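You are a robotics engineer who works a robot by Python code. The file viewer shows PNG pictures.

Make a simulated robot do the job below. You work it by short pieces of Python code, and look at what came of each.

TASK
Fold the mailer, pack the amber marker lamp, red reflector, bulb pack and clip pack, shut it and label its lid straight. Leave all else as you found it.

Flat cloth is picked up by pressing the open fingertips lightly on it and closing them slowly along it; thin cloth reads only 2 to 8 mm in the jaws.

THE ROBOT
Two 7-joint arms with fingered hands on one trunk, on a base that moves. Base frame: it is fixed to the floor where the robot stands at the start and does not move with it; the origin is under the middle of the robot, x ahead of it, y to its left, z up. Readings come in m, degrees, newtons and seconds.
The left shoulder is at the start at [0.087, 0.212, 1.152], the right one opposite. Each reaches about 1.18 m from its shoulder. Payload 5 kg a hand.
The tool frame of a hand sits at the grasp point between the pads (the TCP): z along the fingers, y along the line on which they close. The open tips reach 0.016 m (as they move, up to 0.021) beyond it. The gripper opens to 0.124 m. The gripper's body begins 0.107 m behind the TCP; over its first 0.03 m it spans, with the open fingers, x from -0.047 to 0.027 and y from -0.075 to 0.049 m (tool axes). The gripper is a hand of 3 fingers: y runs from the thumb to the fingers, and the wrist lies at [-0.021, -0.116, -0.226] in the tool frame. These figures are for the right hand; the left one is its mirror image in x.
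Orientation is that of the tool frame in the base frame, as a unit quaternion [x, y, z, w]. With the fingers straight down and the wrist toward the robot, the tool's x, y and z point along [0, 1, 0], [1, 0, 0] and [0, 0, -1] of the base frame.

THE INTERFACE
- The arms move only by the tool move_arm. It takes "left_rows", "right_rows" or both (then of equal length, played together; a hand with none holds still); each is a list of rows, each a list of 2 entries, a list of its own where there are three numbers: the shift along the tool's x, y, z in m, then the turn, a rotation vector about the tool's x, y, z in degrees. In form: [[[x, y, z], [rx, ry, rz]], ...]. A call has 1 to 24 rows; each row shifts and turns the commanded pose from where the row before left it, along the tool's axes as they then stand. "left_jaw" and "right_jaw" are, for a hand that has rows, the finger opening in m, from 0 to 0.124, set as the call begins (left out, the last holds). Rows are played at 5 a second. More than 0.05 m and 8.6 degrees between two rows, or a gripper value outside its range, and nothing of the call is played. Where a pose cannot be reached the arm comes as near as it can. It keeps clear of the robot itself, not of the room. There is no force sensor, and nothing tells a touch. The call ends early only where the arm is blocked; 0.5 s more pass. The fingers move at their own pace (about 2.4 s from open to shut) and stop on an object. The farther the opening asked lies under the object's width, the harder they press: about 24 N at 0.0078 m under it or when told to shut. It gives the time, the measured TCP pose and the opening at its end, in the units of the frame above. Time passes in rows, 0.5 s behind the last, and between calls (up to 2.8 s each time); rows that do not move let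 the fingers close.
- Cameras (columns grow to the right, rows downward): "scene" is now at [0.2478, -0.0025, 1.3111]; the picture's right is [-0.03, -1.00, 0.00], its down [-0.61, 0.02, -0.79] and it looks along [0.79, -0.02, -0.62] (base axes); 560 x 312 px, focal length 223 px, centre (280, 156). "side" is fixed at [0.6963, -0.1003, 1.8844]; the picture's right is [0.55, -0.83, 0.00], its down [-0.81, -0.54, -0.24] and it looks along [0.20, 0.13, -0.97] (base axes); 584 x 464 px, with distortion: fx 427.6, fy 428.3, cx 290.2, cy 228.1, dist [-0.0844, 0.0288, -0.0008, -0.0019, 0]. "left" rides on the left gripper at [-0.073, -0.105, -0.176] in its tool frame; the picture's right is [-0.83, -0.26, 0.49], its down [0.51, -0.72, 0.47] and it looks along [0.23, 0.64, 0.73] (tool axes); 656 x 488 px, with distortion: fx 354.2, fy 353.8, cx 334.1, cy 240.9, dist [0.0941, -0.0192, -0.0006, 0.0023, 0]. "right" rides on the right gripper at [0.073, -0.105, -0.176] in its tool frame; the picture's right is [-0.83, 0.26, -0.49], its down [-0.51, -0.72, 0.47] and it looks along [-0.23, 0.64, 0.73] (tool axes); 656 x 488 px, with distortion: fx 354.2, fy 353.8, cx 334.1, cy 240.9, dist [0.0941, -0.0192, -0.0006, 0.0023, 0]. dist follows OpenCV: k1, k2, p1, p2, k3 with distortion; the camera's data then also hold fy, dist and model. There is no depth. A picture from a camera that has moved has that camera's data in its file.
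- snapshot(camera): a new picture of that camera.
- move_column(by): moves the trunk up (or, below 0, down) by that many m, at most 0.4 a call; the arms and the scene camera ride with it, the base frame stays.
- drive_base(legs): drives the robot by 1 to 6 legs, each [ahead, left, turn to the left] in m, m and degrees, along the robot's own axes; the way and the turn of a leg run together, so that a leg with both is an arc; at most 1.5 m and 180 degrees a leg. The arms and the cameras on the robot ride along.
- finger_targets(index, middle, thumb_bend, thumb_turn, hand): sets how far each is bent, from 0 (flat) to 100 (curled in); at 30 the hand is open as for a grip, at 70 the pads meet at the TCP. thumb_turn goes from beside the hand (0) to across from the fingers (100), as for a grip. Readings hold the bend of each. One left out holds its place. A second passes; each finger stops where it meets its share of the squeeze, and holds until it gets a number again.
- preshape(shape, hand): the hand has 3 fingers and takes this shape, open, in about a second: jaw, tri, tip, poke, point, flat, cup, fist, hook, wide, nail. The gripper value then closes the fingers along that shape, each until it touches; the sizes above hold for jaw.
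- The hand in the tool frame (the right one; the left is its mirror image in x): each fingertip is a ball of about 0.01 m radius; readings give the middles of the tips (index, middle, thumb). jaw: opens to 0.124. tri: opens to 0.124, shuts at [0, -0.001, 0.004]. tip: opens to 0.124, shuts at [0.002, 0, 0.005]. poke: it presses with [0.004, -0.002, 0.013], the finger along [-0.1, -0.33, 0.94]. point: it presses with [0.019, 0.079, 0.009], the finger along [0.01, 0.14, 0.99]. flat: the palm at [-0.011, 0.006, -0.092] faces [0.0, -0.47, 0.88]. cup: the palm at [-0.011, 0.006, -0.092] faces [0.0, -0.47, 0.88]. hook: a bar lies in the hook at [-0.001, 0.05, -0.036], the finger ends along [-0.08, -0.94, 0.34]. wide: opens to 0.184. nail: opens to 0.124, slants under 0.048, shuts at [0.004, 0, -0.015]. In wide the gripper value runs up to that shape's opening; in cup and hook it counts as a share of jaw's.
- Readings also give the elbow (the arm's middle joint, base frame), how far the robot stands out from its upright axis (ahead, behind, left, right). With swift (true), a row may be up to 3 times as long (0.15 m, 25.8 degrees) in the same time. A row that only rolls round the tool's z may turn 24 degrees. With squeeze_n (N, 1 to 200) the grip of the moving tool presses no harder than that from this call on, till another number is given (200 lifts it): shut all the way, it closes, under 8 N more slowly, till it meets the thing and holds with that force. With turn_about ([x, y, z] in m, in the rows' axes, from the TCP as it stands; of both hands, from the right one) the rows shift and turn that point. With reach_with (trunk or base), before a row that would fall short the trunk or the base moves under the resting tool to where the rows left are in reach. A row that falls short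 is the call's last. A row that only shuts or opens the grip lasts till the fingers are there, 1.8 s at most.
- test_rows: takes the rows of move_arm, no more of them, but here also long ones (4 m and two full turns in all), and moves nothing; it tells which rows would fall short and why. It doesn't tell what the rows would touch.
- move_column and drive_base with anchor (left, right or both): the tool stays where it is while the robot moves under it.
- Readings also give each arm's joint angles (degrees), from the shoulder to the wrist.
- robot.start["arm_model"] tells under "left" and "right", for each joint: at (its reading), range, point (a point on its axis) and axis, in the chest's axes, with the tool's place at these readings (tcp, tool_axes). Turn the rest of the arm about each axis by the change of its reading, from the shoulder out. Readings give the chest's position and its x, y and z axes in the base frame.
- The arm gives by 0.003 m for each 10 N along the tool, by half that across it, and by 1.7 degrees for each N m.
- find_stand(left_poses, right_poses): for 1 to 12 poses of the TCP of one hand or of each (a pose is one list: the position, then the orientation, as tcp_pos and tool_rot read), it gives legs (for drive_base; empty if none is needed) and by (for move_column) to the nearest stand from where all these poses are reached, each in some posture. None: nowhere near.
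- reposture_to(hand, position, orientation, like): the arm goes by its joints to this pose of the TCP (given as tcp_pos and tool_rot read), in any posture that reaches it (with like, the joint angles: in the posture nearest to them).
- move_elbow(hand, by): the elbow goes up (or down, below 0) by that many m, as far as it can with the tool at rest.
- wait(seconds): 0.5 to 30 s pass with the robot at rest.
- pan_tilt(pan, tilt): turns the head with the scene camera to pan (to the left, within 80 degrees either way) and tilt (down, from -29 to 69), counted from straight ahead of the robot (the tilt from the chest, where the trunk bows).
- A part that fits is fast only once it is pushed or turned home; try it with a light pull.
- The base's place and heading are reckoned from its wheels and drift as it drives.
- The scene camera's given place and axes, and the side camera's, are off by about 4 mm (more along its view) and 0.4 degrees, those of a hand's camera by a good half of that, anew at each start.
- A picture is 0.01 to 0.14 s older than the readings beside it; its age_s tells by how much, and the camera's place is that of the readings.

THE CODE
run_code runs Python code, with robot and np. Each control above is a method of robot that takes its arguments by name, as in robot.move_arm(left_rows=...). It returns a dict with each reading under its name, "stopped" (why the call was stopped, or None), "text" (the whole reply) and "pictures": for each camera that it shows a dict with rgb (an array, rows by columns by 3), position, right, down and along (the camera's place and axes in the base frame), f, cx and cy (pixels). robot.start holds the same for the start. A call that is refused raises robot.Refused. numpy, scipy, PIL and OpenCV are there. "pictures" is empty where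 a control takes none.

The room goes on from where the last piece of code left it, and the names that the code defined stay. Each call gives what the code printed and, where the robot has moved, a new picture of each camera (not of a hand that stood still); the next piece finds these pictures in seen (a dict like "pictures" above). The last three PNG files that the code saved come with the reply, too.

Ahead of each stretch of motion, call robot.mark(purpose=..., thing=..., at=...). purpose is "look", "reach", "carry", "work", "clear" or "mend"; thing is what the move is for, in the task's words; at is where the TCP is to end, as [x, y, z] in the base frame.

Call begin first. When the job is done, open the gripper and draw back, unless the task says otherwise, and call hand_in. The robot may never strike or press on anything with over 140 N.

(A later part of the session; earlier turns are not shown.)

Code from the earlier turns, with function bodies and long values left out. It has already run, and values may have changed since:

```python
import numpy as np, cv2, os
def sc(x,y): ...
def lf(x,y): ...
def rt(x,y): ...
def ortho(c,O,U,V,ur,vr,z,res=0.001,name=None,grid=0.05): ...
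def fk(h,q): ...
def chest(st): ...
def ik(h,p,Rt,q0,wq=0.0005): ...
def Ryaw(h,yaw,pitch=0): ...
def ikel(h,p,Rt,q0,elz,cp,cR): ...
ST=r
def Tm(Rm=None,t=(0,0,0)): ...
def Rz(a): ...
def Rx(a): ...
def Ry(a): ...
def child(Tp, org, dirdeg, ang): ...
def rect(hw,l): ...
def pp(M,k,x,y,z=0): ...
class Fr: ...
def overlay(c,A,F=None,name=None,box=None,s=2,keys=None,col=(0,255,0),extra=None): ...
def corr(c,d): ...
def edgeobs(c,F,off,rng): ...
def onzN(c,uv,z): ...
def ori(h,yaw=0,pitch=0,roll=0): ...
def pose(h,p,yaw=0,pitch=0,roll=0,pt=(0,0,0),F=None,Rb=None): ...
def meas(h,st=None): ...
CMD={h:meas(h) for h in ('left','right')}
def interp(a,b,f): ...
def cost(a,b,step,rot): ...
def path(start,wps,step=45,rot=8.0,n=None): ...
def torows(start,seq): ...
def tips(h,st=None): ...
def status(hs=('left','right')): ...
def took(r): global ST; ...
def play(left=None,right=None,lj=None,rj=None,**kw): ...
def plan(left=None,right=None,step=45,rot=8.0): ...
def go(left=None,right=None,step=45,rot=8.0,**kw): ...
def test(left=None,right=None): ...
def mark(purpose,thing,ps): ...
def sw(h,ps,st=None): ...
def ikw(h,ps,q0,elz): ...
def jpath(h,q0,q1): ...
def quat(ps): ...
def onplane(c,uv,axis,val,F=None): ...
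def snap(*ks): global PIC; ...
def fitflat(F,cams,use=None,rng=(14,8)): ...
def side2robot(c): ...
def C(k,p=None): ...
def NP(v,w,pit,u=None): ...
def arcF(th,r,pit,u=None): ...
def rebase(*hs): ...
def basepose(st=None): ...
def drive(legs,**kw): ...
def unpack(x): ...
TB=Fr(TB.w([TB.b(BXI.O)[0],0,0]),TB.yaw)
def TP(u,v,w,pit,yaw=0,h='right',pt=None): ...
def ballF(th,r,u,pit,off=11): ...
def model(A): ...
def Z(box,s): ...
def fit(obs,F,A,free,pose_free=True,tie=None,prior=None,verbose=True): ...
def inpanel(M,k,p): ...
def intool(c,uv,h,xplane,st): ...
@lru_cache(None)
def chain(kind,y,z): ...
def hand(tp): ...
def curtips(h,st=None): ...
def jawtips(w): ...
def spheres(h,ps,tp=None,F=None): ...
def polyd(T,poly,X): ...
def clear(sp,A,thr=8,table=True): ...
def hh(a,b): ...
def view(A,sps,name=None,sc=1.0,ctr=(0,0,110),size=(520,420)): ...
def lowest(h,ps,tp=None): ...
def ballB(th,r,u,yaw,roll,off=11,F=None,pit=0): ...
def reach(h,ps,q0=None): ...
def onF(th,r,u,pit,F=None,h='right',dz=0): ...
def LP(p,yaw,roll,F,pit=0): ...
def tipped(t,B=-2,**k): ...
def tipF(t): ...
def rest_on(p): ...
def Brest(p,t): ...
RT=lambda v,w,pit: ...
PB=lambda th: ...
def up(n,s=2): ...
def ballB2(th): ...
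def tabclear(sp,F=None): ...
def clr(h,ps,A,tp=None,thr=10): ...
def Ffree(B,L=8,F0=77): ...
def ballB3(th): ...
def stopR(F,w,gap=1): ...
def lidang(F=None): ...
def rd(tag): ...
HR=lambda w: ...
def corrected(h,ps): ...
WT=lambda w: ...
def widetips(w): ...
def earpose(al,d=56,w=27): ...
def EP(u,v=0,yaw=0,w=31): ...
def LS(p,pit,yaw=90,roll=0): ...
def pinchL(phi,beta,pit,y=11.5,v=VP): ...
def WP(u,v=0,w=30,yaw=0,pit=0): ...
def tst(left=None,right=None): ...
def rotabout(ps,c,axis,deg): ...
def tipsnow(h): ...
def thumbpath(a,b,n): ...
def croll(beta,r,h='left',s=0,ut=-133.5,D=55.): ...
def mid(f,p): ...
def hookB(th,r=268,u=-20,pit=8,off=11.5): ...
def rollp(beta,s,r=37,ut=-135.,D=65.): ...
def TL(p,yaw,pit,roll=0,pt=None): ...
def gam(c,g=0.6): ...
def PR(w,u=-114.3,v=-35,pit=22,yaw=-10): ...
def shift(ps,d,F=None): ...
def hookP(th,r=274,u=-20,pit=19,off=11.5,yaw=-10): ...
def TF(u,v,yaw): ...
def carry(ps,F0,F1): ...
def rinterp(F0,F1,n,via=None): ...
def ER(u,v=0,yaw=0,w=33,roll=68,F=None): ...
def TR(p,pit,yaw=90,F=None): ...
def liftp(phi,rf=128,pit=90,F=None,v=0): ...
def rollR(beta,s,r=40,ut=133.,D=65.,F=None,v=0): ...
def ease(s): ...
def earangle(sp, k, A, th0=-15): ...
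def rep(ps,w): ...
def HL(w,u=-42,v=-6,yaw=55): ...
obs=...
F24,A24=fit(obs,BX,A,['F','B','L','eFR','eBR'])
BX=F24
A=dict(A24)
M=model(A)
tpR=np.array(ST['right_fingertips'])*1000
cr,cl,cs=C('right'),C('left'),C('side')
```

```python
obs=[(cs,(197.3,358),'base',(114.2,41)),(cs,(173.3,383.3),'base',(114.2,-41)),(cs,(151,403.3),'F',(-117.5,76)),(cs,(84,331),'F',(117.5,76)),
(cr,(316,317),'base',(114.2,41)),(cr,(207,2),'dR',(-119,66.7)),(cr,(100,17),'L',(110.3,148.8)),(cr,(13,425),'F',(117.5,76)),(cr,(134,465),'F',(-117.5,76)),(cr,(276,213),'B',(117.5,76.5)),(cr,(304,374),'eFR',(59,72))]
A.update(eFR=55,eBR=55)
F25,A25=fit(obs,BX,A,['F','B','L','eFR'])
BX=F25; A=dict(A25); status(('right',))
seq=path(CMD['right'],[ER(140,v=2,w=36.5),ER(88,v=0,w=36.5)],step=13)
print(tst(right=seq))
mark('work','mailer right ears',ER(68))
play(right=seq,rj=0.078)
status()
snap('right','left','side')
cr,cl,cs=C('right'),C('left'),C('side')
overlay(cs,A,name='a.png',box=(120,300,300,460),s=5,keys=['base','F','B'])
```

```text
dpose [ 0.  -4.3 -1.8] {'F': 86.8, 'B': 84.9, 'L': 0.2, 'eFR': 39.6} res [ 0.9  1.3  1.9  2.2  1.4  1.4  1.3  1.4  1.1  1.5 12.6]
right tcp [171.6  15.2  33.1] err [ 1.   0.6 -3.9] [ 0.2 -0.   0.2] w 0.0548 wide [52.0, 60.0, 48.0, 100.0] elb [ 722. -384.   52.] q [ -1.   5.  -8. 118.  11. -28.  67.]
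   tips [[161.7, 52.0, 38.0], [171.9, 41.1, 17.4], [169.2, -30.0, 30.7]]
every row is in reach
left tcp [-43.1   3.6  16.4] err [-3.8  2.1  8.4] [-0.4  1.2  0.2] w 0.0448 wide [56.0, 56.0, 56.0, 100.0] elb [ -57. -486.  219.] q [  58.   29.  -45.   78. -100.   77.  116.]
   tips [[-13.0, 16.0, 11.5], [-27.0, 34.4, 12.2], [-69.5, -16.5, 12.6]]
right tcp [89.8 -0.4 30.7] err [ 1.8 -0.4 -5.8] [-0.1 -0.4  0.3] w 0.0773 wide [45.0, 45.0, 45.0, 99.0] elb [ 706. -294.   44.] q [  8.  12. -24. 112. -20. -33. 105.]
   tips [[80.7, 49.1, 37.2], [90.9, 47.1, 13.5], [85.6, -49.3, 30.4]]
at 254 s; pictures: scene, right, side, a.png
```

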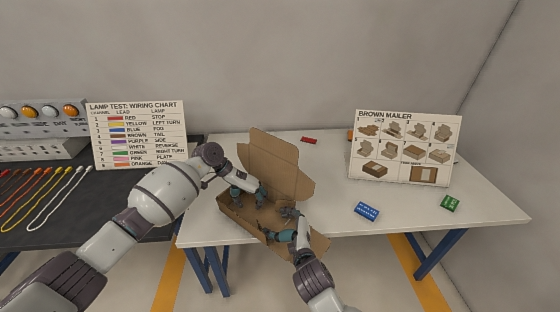

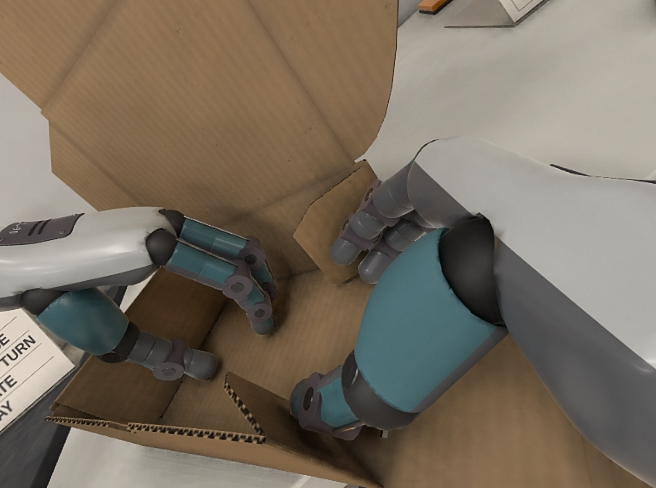

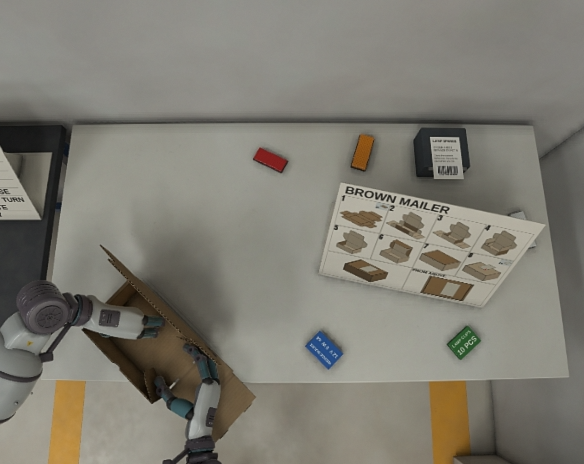

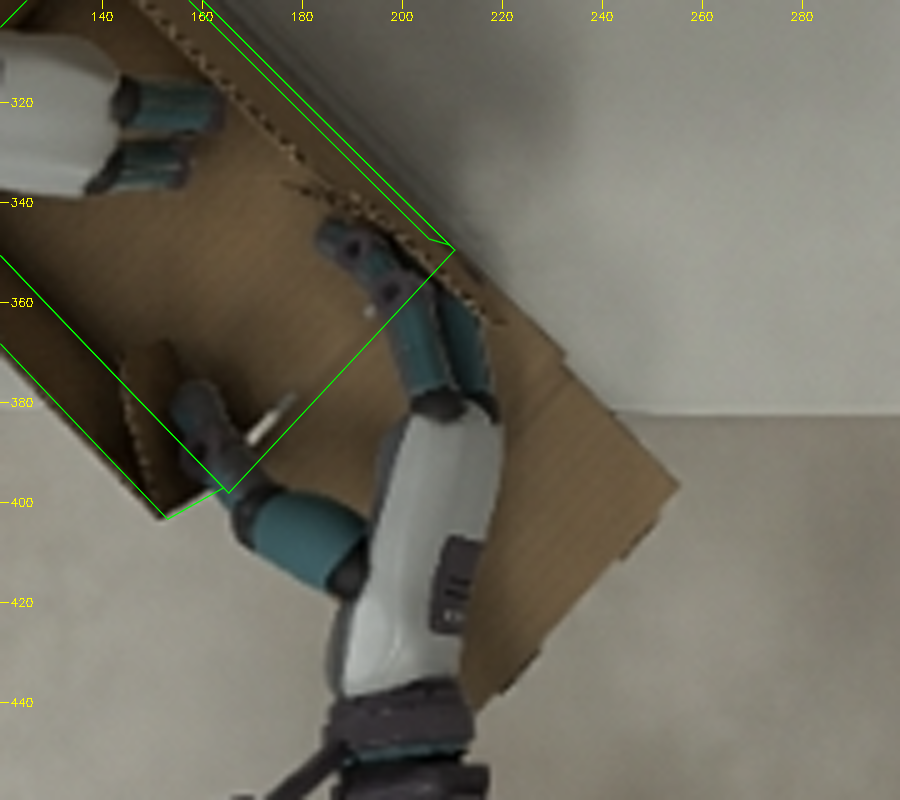

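```python
play(right=path(CMD['right'],[ER(76,v=-2,w=37)],n=2))
status(('right',))
e=(meas('right')[0]-CMD['right'][0])@BX.R*1000
if e[0]<5:
    play(right=path(CMD['right'],[ER(65,v=-3,w=37)],n=2))
status()
snap('right','left','side')
cr,cl,cs=C('right'),C('left'),C('side')
overlay(cs,A,name='a.png',box=(120,300,300,460),s=5,keys=['base','F','B'])
```

```text
right tcp [77.1 -3.1 32.3] err [ 1.1 -1.1 -4.7] [-0.1 -0.5  0.2] w 0.0785 wide [45.0, 45.0, 45.0, 99.0] elb [ 693. -296.   43.] q [  9.  10. -25. 111. -21. -33. 104.]
   tips [[68.0, 46.5, 38.8], [77.9, 46.4, 16.6], [73.4, -53.0, 31.9]]
left tcp [-42.4   4.4  16.1] err [-3.1  2.9  8.1] [-0.4  1.1  0.2] w 0.0467 wide [56.0, 56.0, 55.0, 100.0] elb [ -57. -486.  219.] q [ 58.  29. -45.  78. -99.  77. 116.]
   tips [[-12.3, 16.8, 11.3], [-26.3, 35.2, 12.0], [-69.8, -15.1, 12.3]]
right tcp [66.4 -2.9 32. ] err [ 1.4  0.1 -5. ] [ 0.  -0.4 -0. ] w 0.0789 wide [45.0, 45.0, 44.0, 100.0] elb [ 692. -281.   45.] q [ 11.  11. -27. 110. -24. -34. 109.]
   tips [[57.5, 46.7, 38.7], [67.3, 46.6, 16.4], [62.8, -53.9, 28.8]]
at 256 s; pictures: scene, right, side, a.png
```

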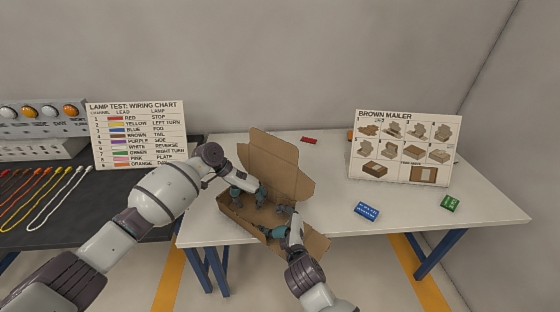

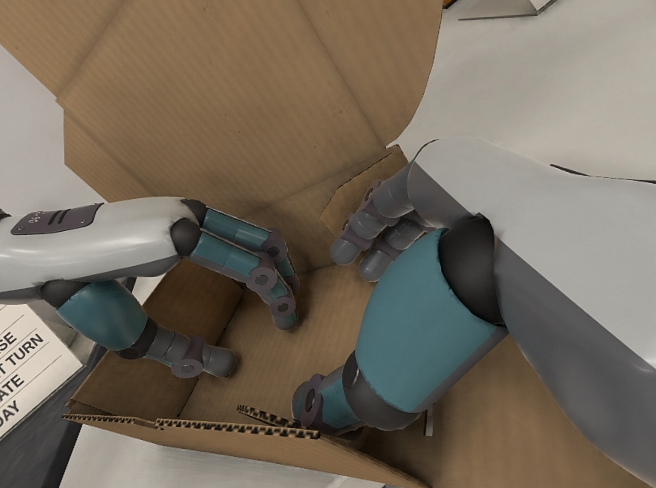

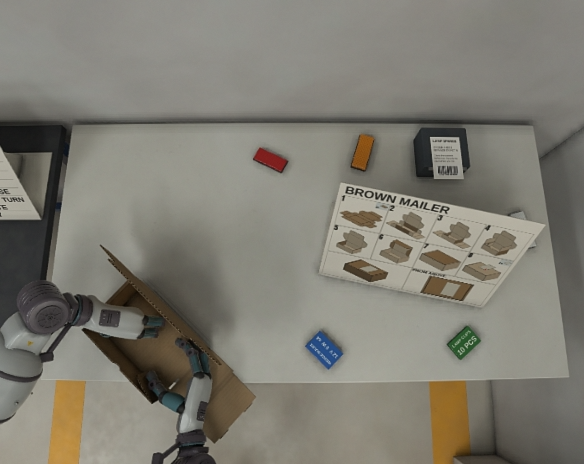

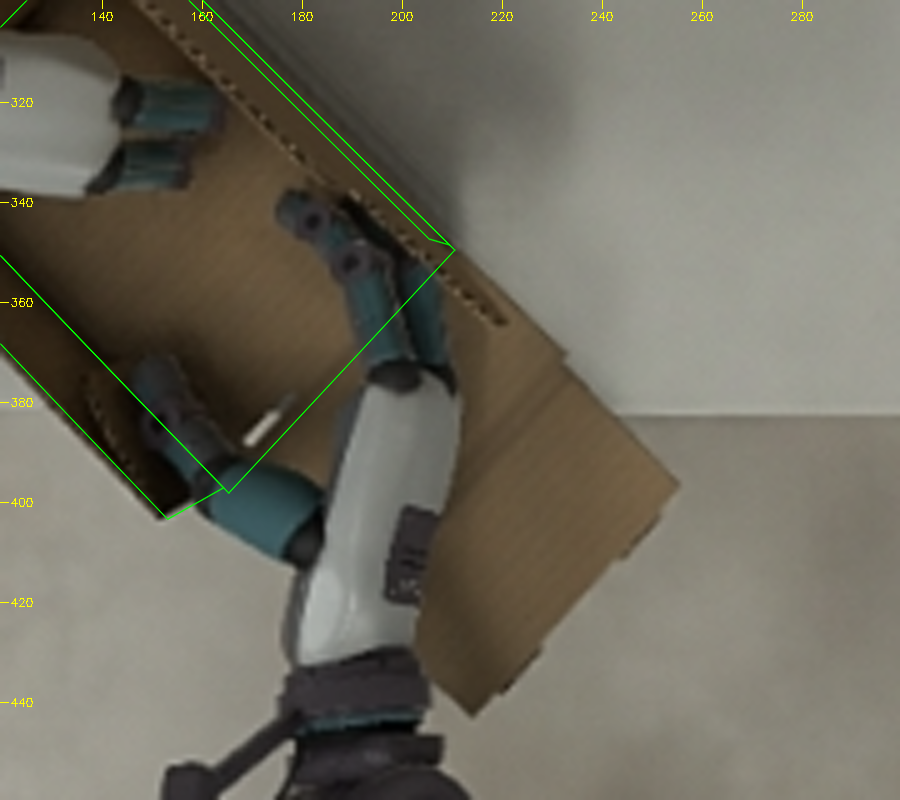

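```python
seq1=[ER(65,v=-7,w=37)]+path(ER(65,v=-7,w=37),[ER(76,v=-2,w=37),ER(150,v=0,w=37)],step=12)
P_a=ER(235,w=55); P_c=shift(liftp(-11),(62,0,0)); P_b=(BX.w(np.array([335,0,20.])),interp(P_a,P_c,0.6)[1]); P_d=shift(liftp(-8),(0,0,4))
seq2=path(seq1[-1],[P_a,P_b,P_c,P_d])
A.update(eFR=75,eBR=75)
for s in seq2: print(BX.b(s[0]).round(0),clr('right',s,A,widetips(0.06),10))
print(len(seq1),len(seq2),tst(right=seq1+seq2[::2]+[seq2[-1]]))
```

```text
[193.  -0.  46.] ([], (22, 'mid3'))
[236.  -0.  55.] ([], (40, 'mid3'))
[250.   0.  50.] ([], (45, 'mid3'))
[264.   0.  45.] ([], (51, 'mid3'))
[278.  -0.  40.] ([], (58, 'mid3'))
[293.  -0.  35.] ([(6, 'iR', 'th3')], (66, 'mid3'))
[307.   0.  30.] ([], (75, 'mid3'))
[321.   0.  25.] ([], (84, 'mid3'))
[335.  -0.  19.] ([], (94, 'mid3'))
[330.  -1.   0.] ([], (88, 'mid3'))
[325.  -2. -19.] ([], (85, 'mid3'))
[320.  -2. -38.] ([], (84, 'mid3'))
[315.  -3. -57.] ([], (86, 'mid3'))
[295.  -4. -66.] ([], (75, 'mid3'))
[251.  -4. -59.] ([(-7, 'iR', 'idx2'), (-7, 'iR', 'mid2'), (-4, 'iR', 'idx3'), (-4, 'iR', 'mid3'), (4, 'iR', 'idx1'), (4, 'iR', 'mid1')], (46, 'mid3'))
9 15 every row is in reach
at 256 s; pictures: scene, side
```

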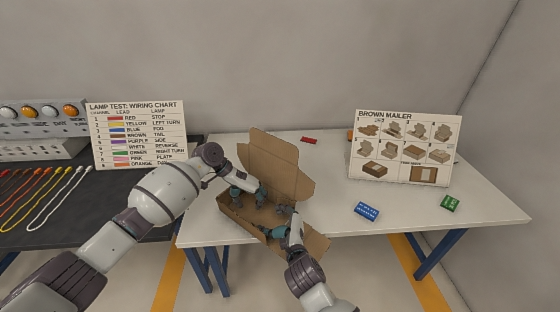

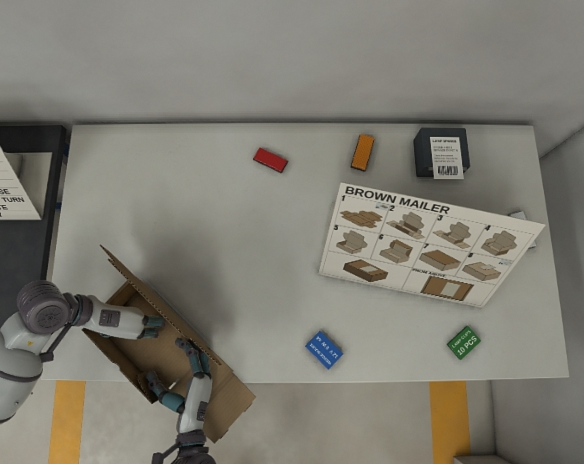

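```python
P_a=ER(235,w=62); P_b=(BX.w(np.array([335,0,32.])),interp(P_a,P_c,0.6)[1]); P_d=shift(liftp(-8),(0,0,-1))
seq2=path(seq1[-1],[P_a,P_b,P_c,P_d])
play(right=seq1)
mark('reach','mailer right side flap',P_d)
play(right=seq2,rj=0.045)
status()
snap('right','left','side','scene')
cr,cl,cs=C('right'),C('left'),C('side')
overlay(cs,A,name='a.png',box=(120,300,300,460),s=6,keys=['base','F','B','eFR','eBR'])
overlay(cl,A,name='b.png',box=(230,0,560,230),s=3.3,keys=['base','F','B','eFR','eBR'])
```

```text
left tcp [-41.5   3.9  16.7] err [-2.2  2.4  8.7] [-0.4  1.1  0.2] w 0.046 wide [56.0, 56.0, 55.0, 100.0] elb [ -59. -485.  218.] q [  58.   29.  -45.   78. -100.   77.  116.]
   tips [[-11.4, 16.3, 11.9], [-25.4, 34.7, 12.6], [-68.4, -16.7, 12.5]]
right tcp [254.2  -3.9 -69.2] err [ 3.1 -0.1 -5.5] [ 0.1 -0.2  0.2] w 0.0437 wide [56.0, 56.0, 56.0, 100.0] elb [ 715. -278.   48.] q [  9.  12.  -5.  70. -26.  80.  44.]
   tips [[249.1, -12.7, -36.8], [249.4, 11.8, -37.6], [249.8, -4.0, -102.9]]
at 262 s; pictures: scene, right, side, a.png, b.png
```

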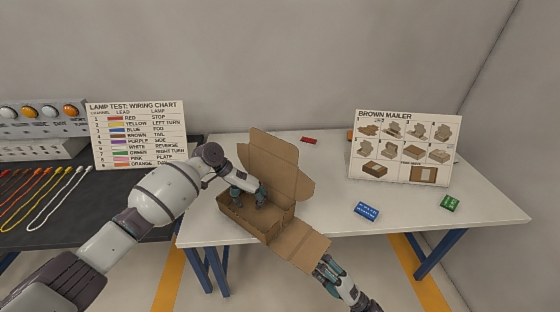

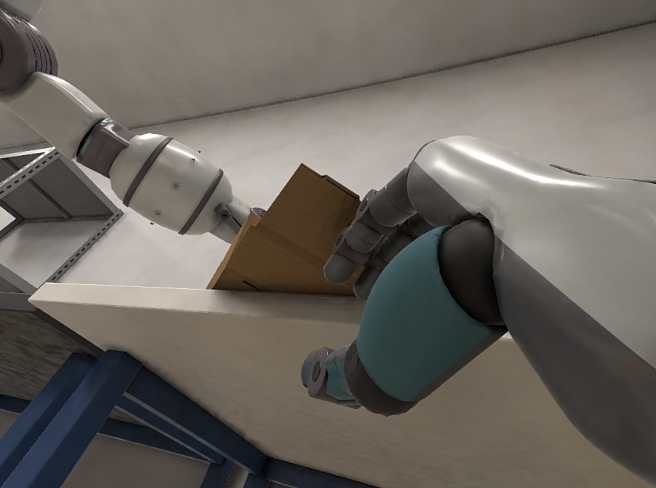

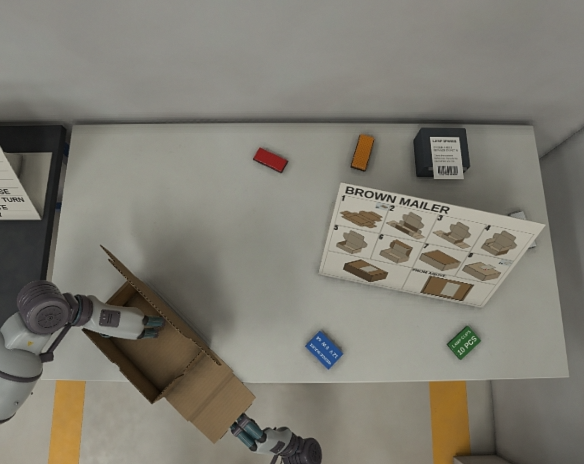

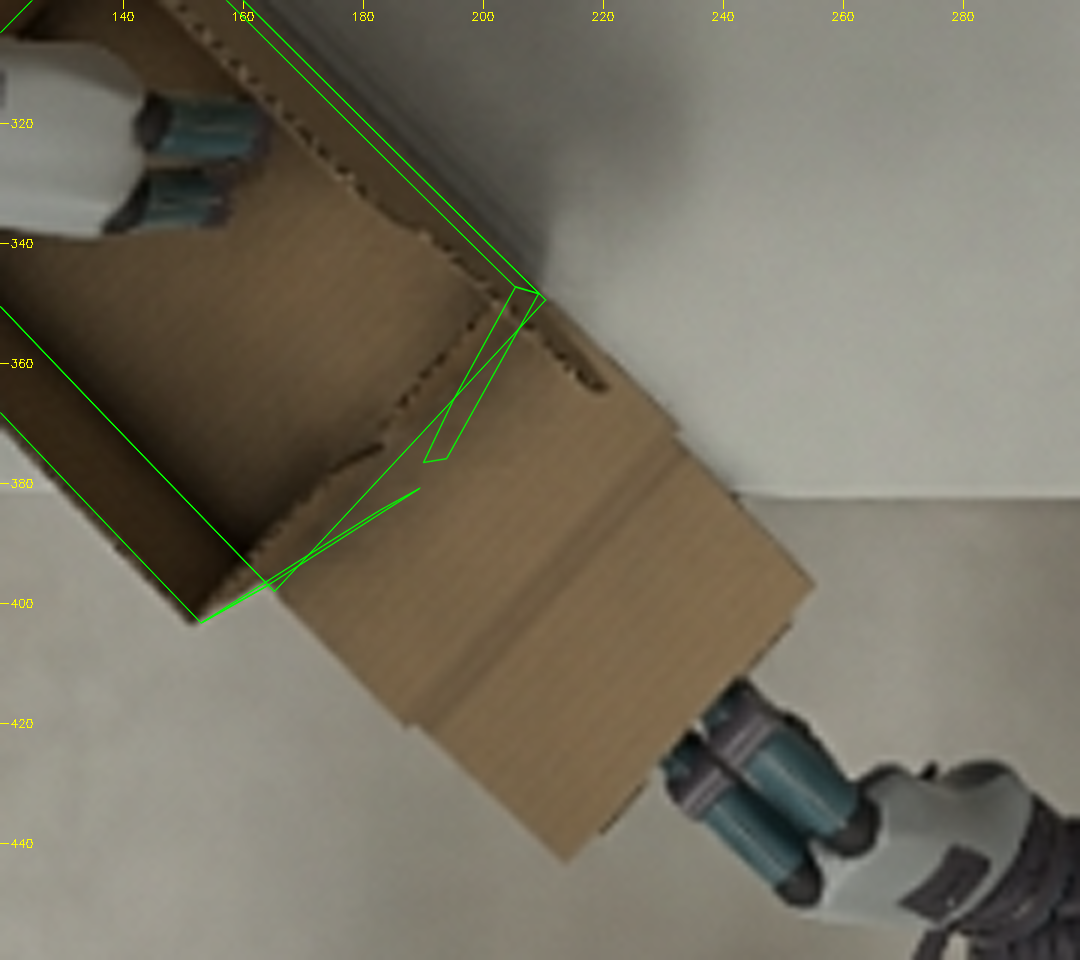

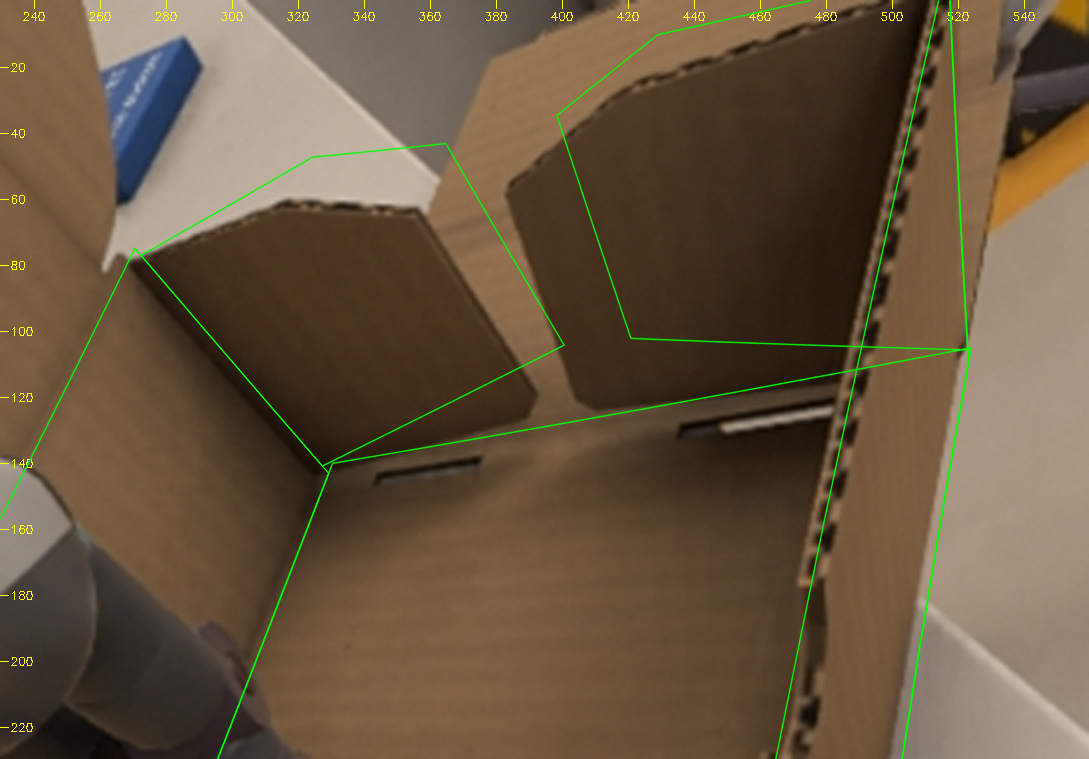

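```python
obs=[(cs,(255.3,397),'iR',(-70.5,73.7)),(cs,(214,443.3),'iR',(70.5,73.7)),(cs,(151,403.5),'F',(-117.5,76)),(cs,(84,331),'F',(117.5,76)),(cs,(183,373.7),'eFR',(59,72)),(cs,(187.5,420.5),'oR',(77,76.5)),(cs,(232.7,371),'oR',(-77,76.5)),
(cl,(384,57),'eFR',(59,72)),(cl,(418,26),'eFR',(71.5,47)),(cl,(357,63),'eBR',(-59,72)),(cl,(316,62),'eBR',(-71.5,47)),(cl,(359.5,142.5),'base',(114.2,41)),(cl,(267,78),'B',(117.5,76.5)),
(cr,(302,163),'iR',(70.5,73.7)),(cr,(207,288),'base',(121,-77))][:-1]
A.update(eFR=90,eBR=90)
F26,A26=fit(obs,BX,A,['F','B','eFR','eBR','oR'])
F26b,A26b=fit(obs[7:13],F26,A26,['eFR','eBR'])
BX=F26; A=dict(A26); status(('right',)); print(TB.b(BX.O),BX.yaw-TB.yaw)
overlay(cl,A26b,F=F26b,name='b.png',box=(230,0,560,230),s=3.3,keys=['base','F','B','eFR','eBR','slotR0','slotR1'])
```

```text
dpose [-1.9  0.9  0.2] {'F': 86.9, 'B': 84.3, 'eFR': 88.2, 'eBR': 89.8, 'oR': 1.2} res [0.5 0.3 2.3 3.  6.  0.2 0.4 0.7 0.7 0.5 0.6 0.3 0.4 0.3]
dpose [ 1.2 -2.5  1.4] {'eFR': 89.4, 'eBR': 90.2} res [0.4 0.1 0.6 0.4 0.2 0.3]
right tcp [256.1  -5.5 -69.2] err [ 3.1 -0.1 -5.5] [ 0.1 -0.2  0.2] w 0.0437 wide [56.0, 56.0, 56.0, 100.0] elb [ 716. -281.   48.] q [  9.  12.  -5.  70. -26.  80.  44.]
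   tips [[251.0, -14.4, -36.8], [251.3, 10.1, -37.6], [251.6, -5.7, -102.9]]
[-77.0632 103.6531   0.    ] -42.285364627285404
at 262 s; pictures: b.png
```

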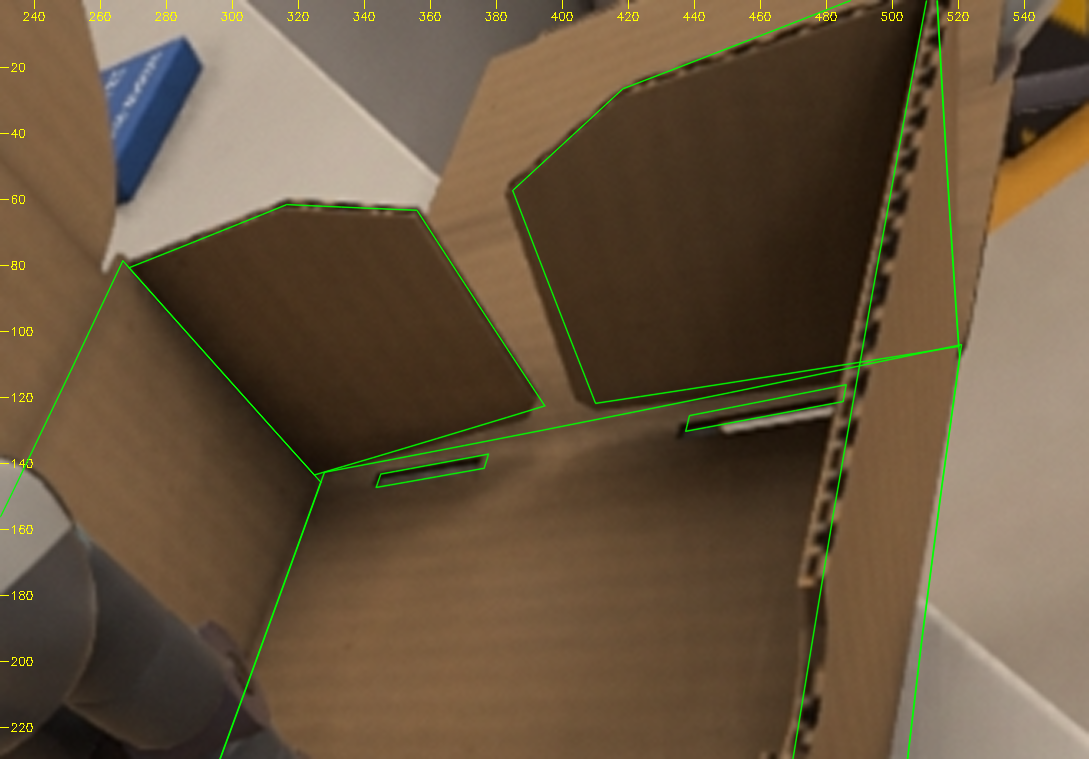

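```python
offR=np.array([2.5,0,-5.0])
cR=lambda ps:shift(ps,-offR)
seq=[cR(liftp(ph,rf=128-4*max(0,ph)/90)) for ph in (0,10,21,32,43,54,65,75,83,89)]
for ph,s in zip((0,10,21,32,43,54,65,75,83,89),seq):
    A2=dict(A); A2['oR']=ph; print(ph,clr('right',shift(s,offR),A2,widetips(0.045),2))
print(tst(right=seq))
mark('work','mailer right side wall',seq[-1])
play(right=seq)
status()
snap('right','left','side','scene')
cr,cl,cs=C('right'),C('left'),C('side')
A.update(oR=89)
overlay(cs,A,name='a.png',box=(120,300,300,460),s=6,keys=['base','F','B','eFR','eBR','oR','iR'])
overlay(cr,A,name='b.png',s=1.5,keys=['base','F','B','oR','iR'])
```

```text
0 ([(-10, 'iR', 'idx2'), (-10, 'iR', 'idx3'), (-10, 'iR', 'mid2'), (-10, 'iR', 'mid3')], (45, 'mid3'))
10 ([(-10, 'iR', 'idx2'), (-10, 'iR', 'mid2'), (-8, 'iR', 'idx3'), (-8, 'iR', 'mid3')], (46, 'mid3'))
21 ([(-5, 'iR', 'idx2'), (-5, 'iR', 'mid2'), (-4, 'iR', 'idx3'), (-4, 'iR', 'mid3')], (53, 'mid3'))
32 ([(-1, 'iR', 'idx2'), (-1, 'iR', 'mid2'), (0, 'iR', 'idx3'), (0, 'iR', 'mid3')], (48, 'th3'))
43 ([(1, 'iR', 'idx3'), (1, 'iR', 'mid3')], (40, 'th3'))
54 ([(1, 'iR', 'idx3'), (1, 'iR', 'mid3')], (38, 'th3'))
65 ([(1, 'iR', 'idx3'), (1, 'iR', 'mid3')], (35, 'th2'))
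75 ([(1, 'iR', 'idx3'), (1, 'iR', 'mid3')], (33, 'th2'))
83 ([(1, 'iR', 'idx3'), (1, 'iR', 'mid3')], (32, 'th2'))
89 ([(1, 'iR', 'idx3'), (1, 'iR', 'mid3')], (32, 'th2'))
every row is in reach
left tcp [-39.9   3.3  16.7] err [-2.4  2.7  8.7] [-0.5  1.   0.4] w 0.046 wide [56.0, 56.0, 55.0, 100.0] elb [ -59. -486.  218.] q [ 58.  29. -45.  78. -99.  77. 116.]
   tips [[-9.8, 15.7, 11.9], [-23.7, 34.1, 12.6], [-66.8, -17.2, 12.5]]
right tcp [137.6  -4.1  89.8] err [ 0.5 -0.4 -5.5] [ 0.1 -0.4  0. ] w 0.0457 wide [55.0, 55.0, 56.0, 100.0] elb [ 699. -263.   50.] q [ 12.  12. -12.  91. -27.  55.  50.]
   tips [[133.1, -12.5, 122.3], [133.3, 11.9, 122.8], [133.3, -4.3, 56.1]]
at 265 s; pictures: scene, right, side, a.png, b.png
```

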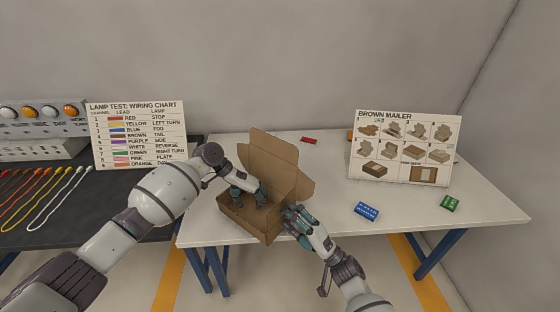

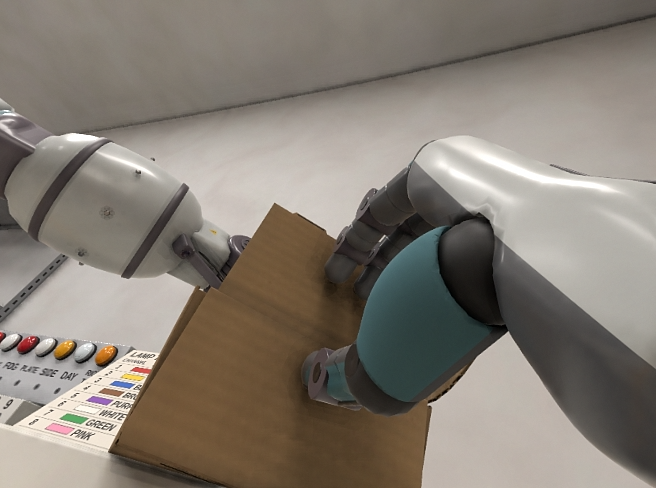

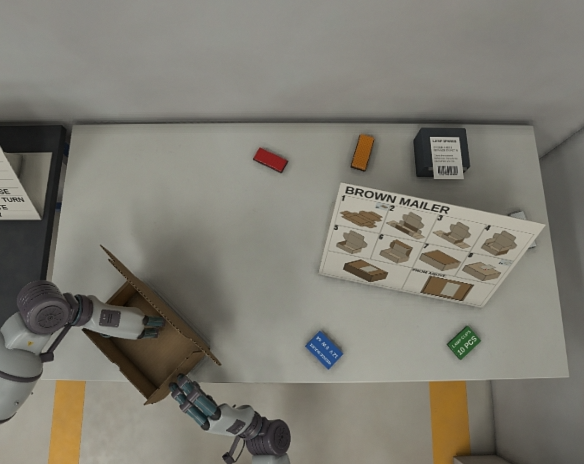

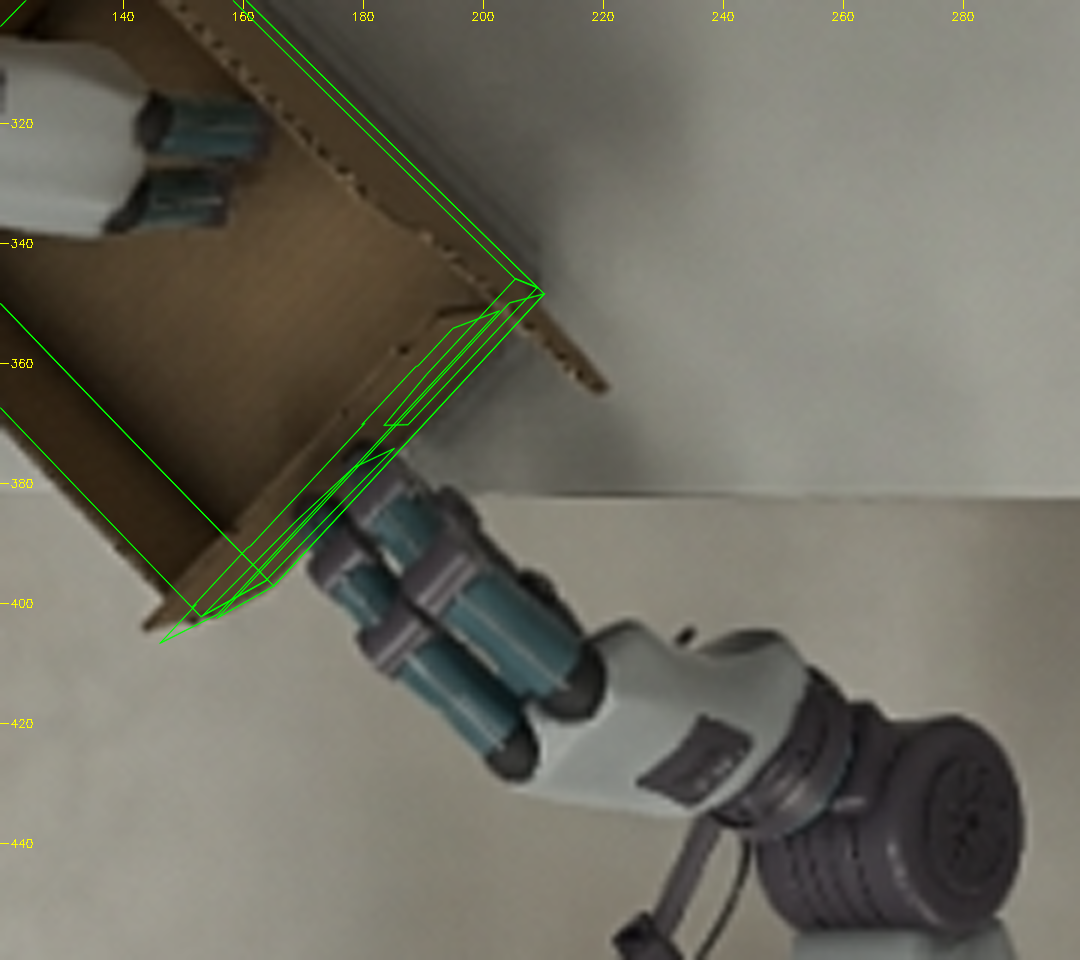

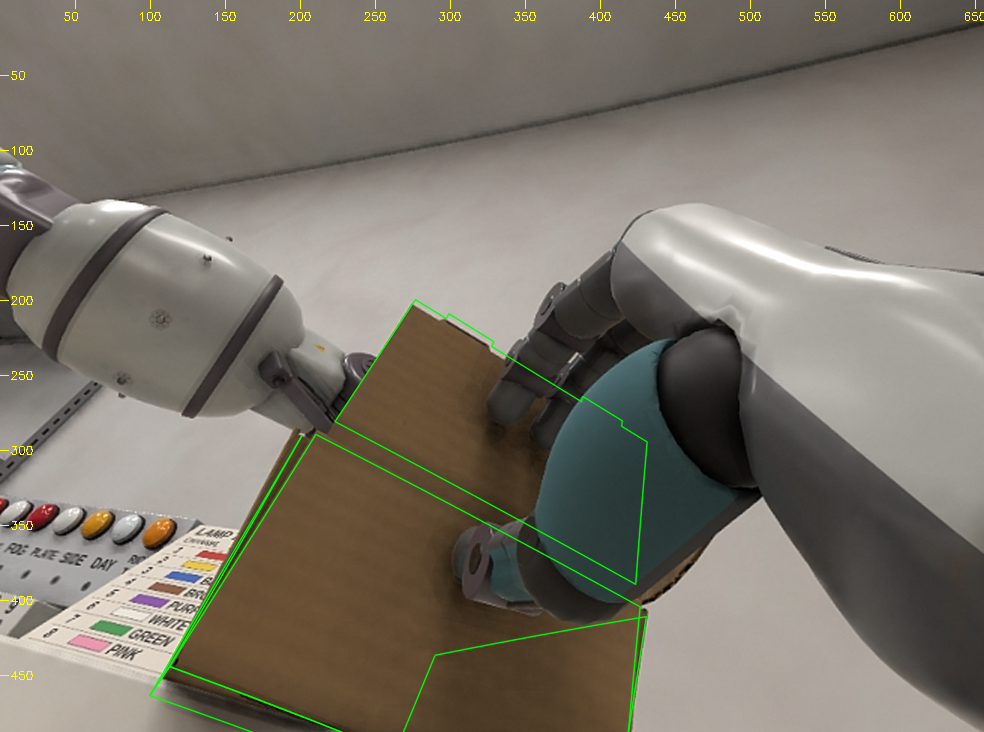

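```python
offR=np.array([0.5,0,-5.3])
st=[(b,min(b*0.7,85)) for b in (10,20,30,40,50,60,70,80,90,100)]
seq=[cR(rollR(b,s,r=40,ut=133,D=65.5,v=-3)[0]) for b,s in st]
print([rollR(b,s,r=40,ut=133,D=65.5)[1][:2] for b,s in st], max(cost(a,b,50,8.6) for a,b in zip([CMD['right']]+seq,seq)))
t=tst(right=seq); print(t)
if t.startswith('every'):
    mark('work','mailer right inner wall',seq[-1])
    play(right=seq)
status()
snap('right','left','side','scene')
cr,cl,cs=C('right'),C('left'),C('side')
A.update(oR=90,sR=70,iR=30)
overlay(cl,A,name='a.png',box=(230,0,600,280),s=2.8,keys=['F','oR','sR','iR'])
overlay(cr,A,name='b.png',s=1.5,keys=['base','F','B','oR','sR','iR'])
```

```text
[(np.float64(59.9), np.float64(84.3)), (np.float64(61.5), np.float64(76.9)), (np.float64(62.8), np.float64(69.4)), (np.float64(63.8), np.float64(61.9)), (np.float64(64.6), np.float64(54.3)), (np.float64(65.0), np.float64(46.9)), (np.float64(65.0), np.float64(39.7)), (np.float64(64.3), np.float64(33.0)), (np.float64(62.5), np.float64(27.3)), (np.float64(58.5), np.float64(23.4))] 0.8786633091068686
every row is in reach
left tcp [-40.5   3.1  16.7] err [-3.   2.5  8.7] [-0.4  1.1  0.4] w 0.0456 wide [56.0, 56.0, 56.0, 100.0] elb [ -58. -482.  221.] q [ 58.  29. -45.  78. -99.  77. 116.]
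   tips [[-10.3, 15.5, 11.9], [-24.3, 33.9, 12.6], [-66.8, -17.1, 12.1]]
right tcp [104.7  -2.6  75.3] err [ 0.8  0.4 -4.2] [0.1 0.2 0.1] w 0.0449 wide [56.0, 55.0, 56.0, 100.0] elb [693. 128. 406.] q [  88.   49. -106.  114.    4.  -20.   71.]
   tips [[73.8, -11.2, 83.5], [71.8, 12.9, 83.9], [134.3, -2.7, 58.1]]
at 267 s; pictures: scene, right, side, a.png, b.png
```

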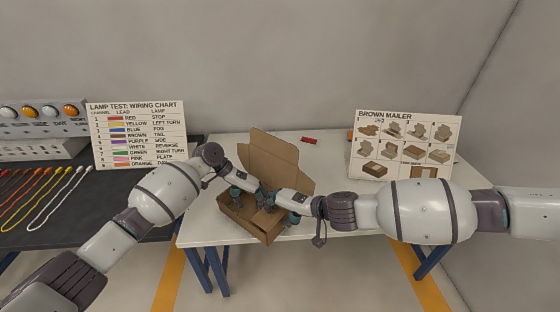

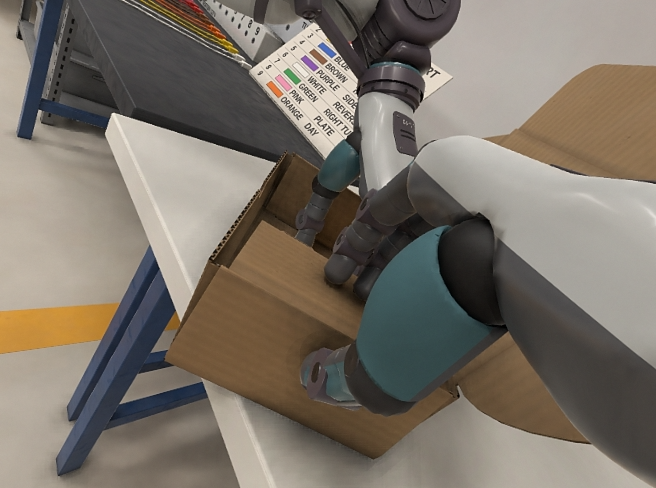

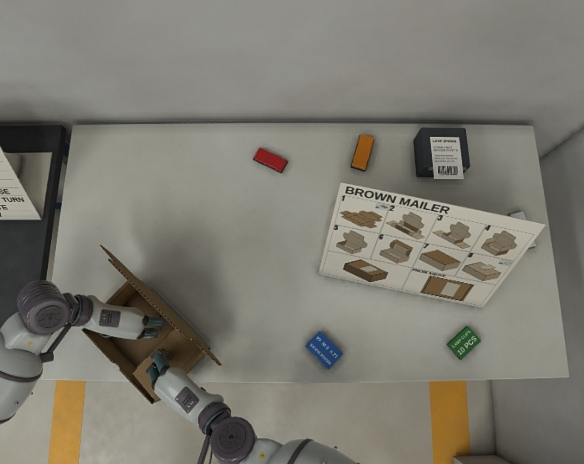

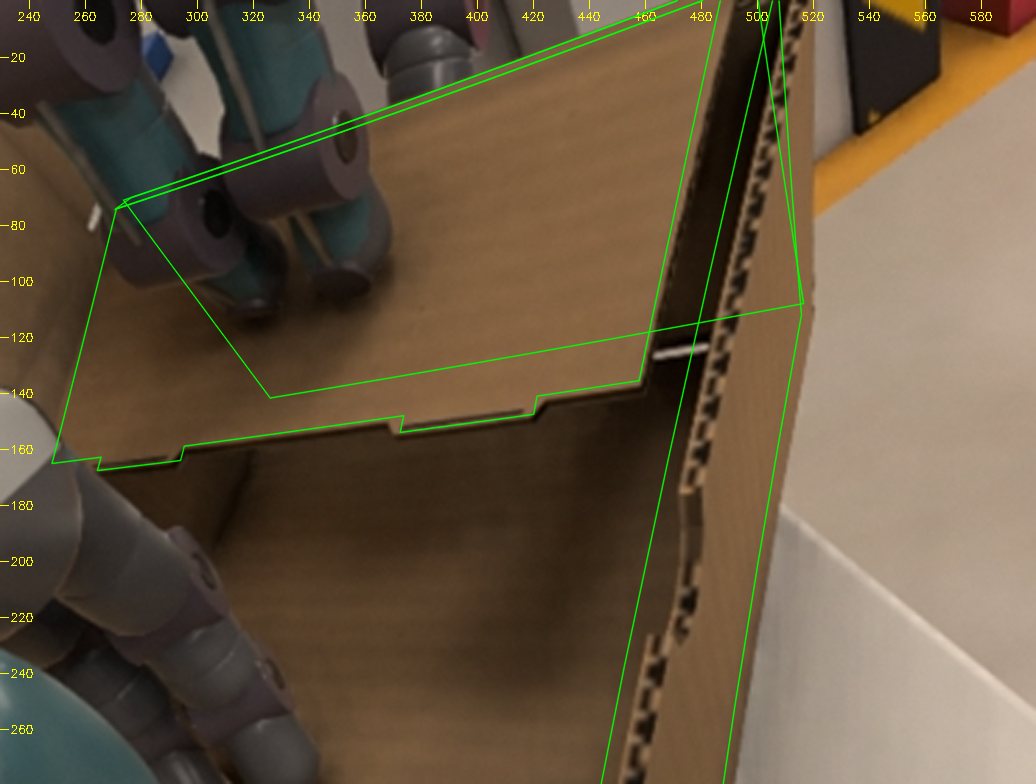

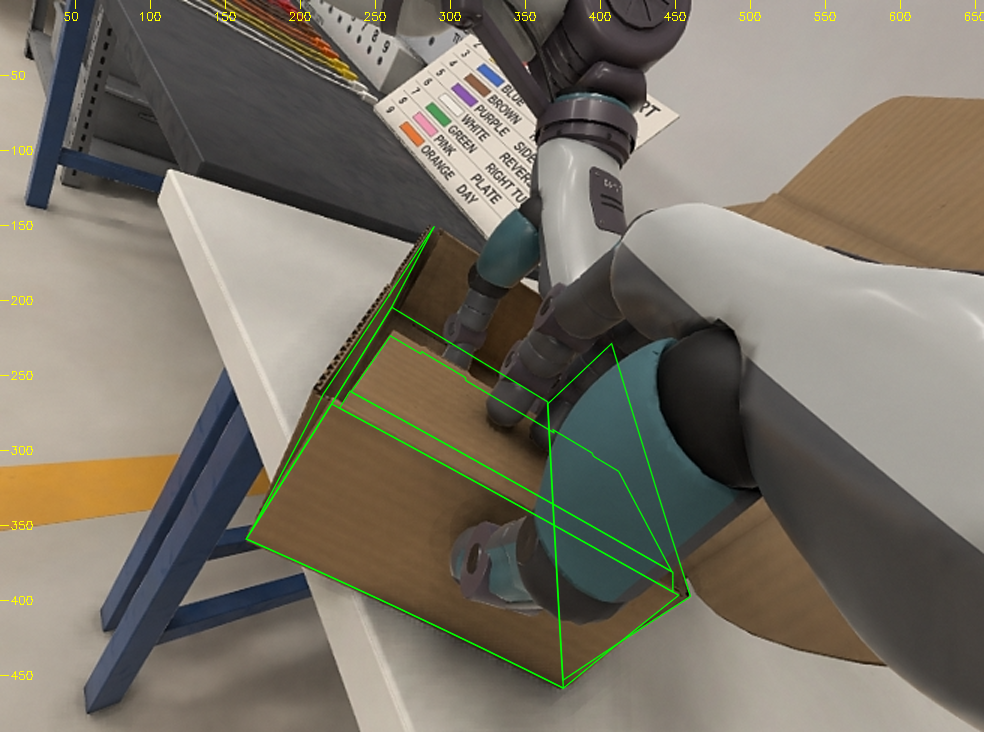

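```python
offR=np.array([1.3,0,-4.3])
seq=[cR(rollR(110,77,r=40,ut=133,D=65.5,v=-3)[0]),cR(rollR(119,82,r=41,ut=133,D=65.5,v=-3)[0])]
seq+=path(seq[-1],[cR(TR((133,-3,41),9))],rot=5.5)
print([clr('right',shift(s,offR),A,widetips(0.045),0)[1] for s in seq],[hh(spheres('left',meas('left')),spheres('right',s,widetips(0.045))) for s in seq])
t=tst(right=seq); print(t)
if t.startswith('every'): play(right=seq)
status()
snap('right','left','side','scene')
cr,cl,cs=C('right'),C('left'),C('side')
A.update(oR=90,sR=80,iR=55)
overlay(cl,A,name='a.png',box=(230,0,600,280),s=2.8,keys=['F','oR','sR','iR'])
overlay(cr,A,name='b.png',box=(130,200,500,480),s=2.8,keys=['F','oR','sR'])
```

```text
[(42, 'th3'), (35, 'th3'), (34, 'th3'), (33, 'th3'), (32, 'th3')] [(45, 'idx1', 'mid2'), (43, 'idx1', 'mid2'), (39, 'idx1', 'mid2'), (35, 'idx1', 'mid2'), (32, 'idx1', 'mid2')]
every row is in reach
left tcp [-40.3   3.1  16.7] err [-2.9  2.4  8.7] [-0.3  1.   0.2] w 0.0456 wide [56.0, 56.0, 56.0, 100.0] elb [ -58. -483.  220.] q [ 58.  29. -45.  78. -99.  77. 116.]
   tips [[-10.2, 15.4, 11.9], [-24.1, 33.8, 12.6], [-66.7, -17.1, 12.0]]
right tcp [102.5  -2.3  49.7] err [ 2.5  0.7 -3.6] [-0.2 -0.   0. ] w 0.0423 wide [55.0, 56.0, 56.0, 100.0] elb [596. 149. 494.] q [ 104.   39. -124.  111.   25.  -23.   66.]
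   tips [[70.7, -12.0, 49.0], [70.1, 12.4, 50.1], [135.5, -2.5, 40.6]]
at 269 s; pictures: scene, right, side, a.png, b.png
```

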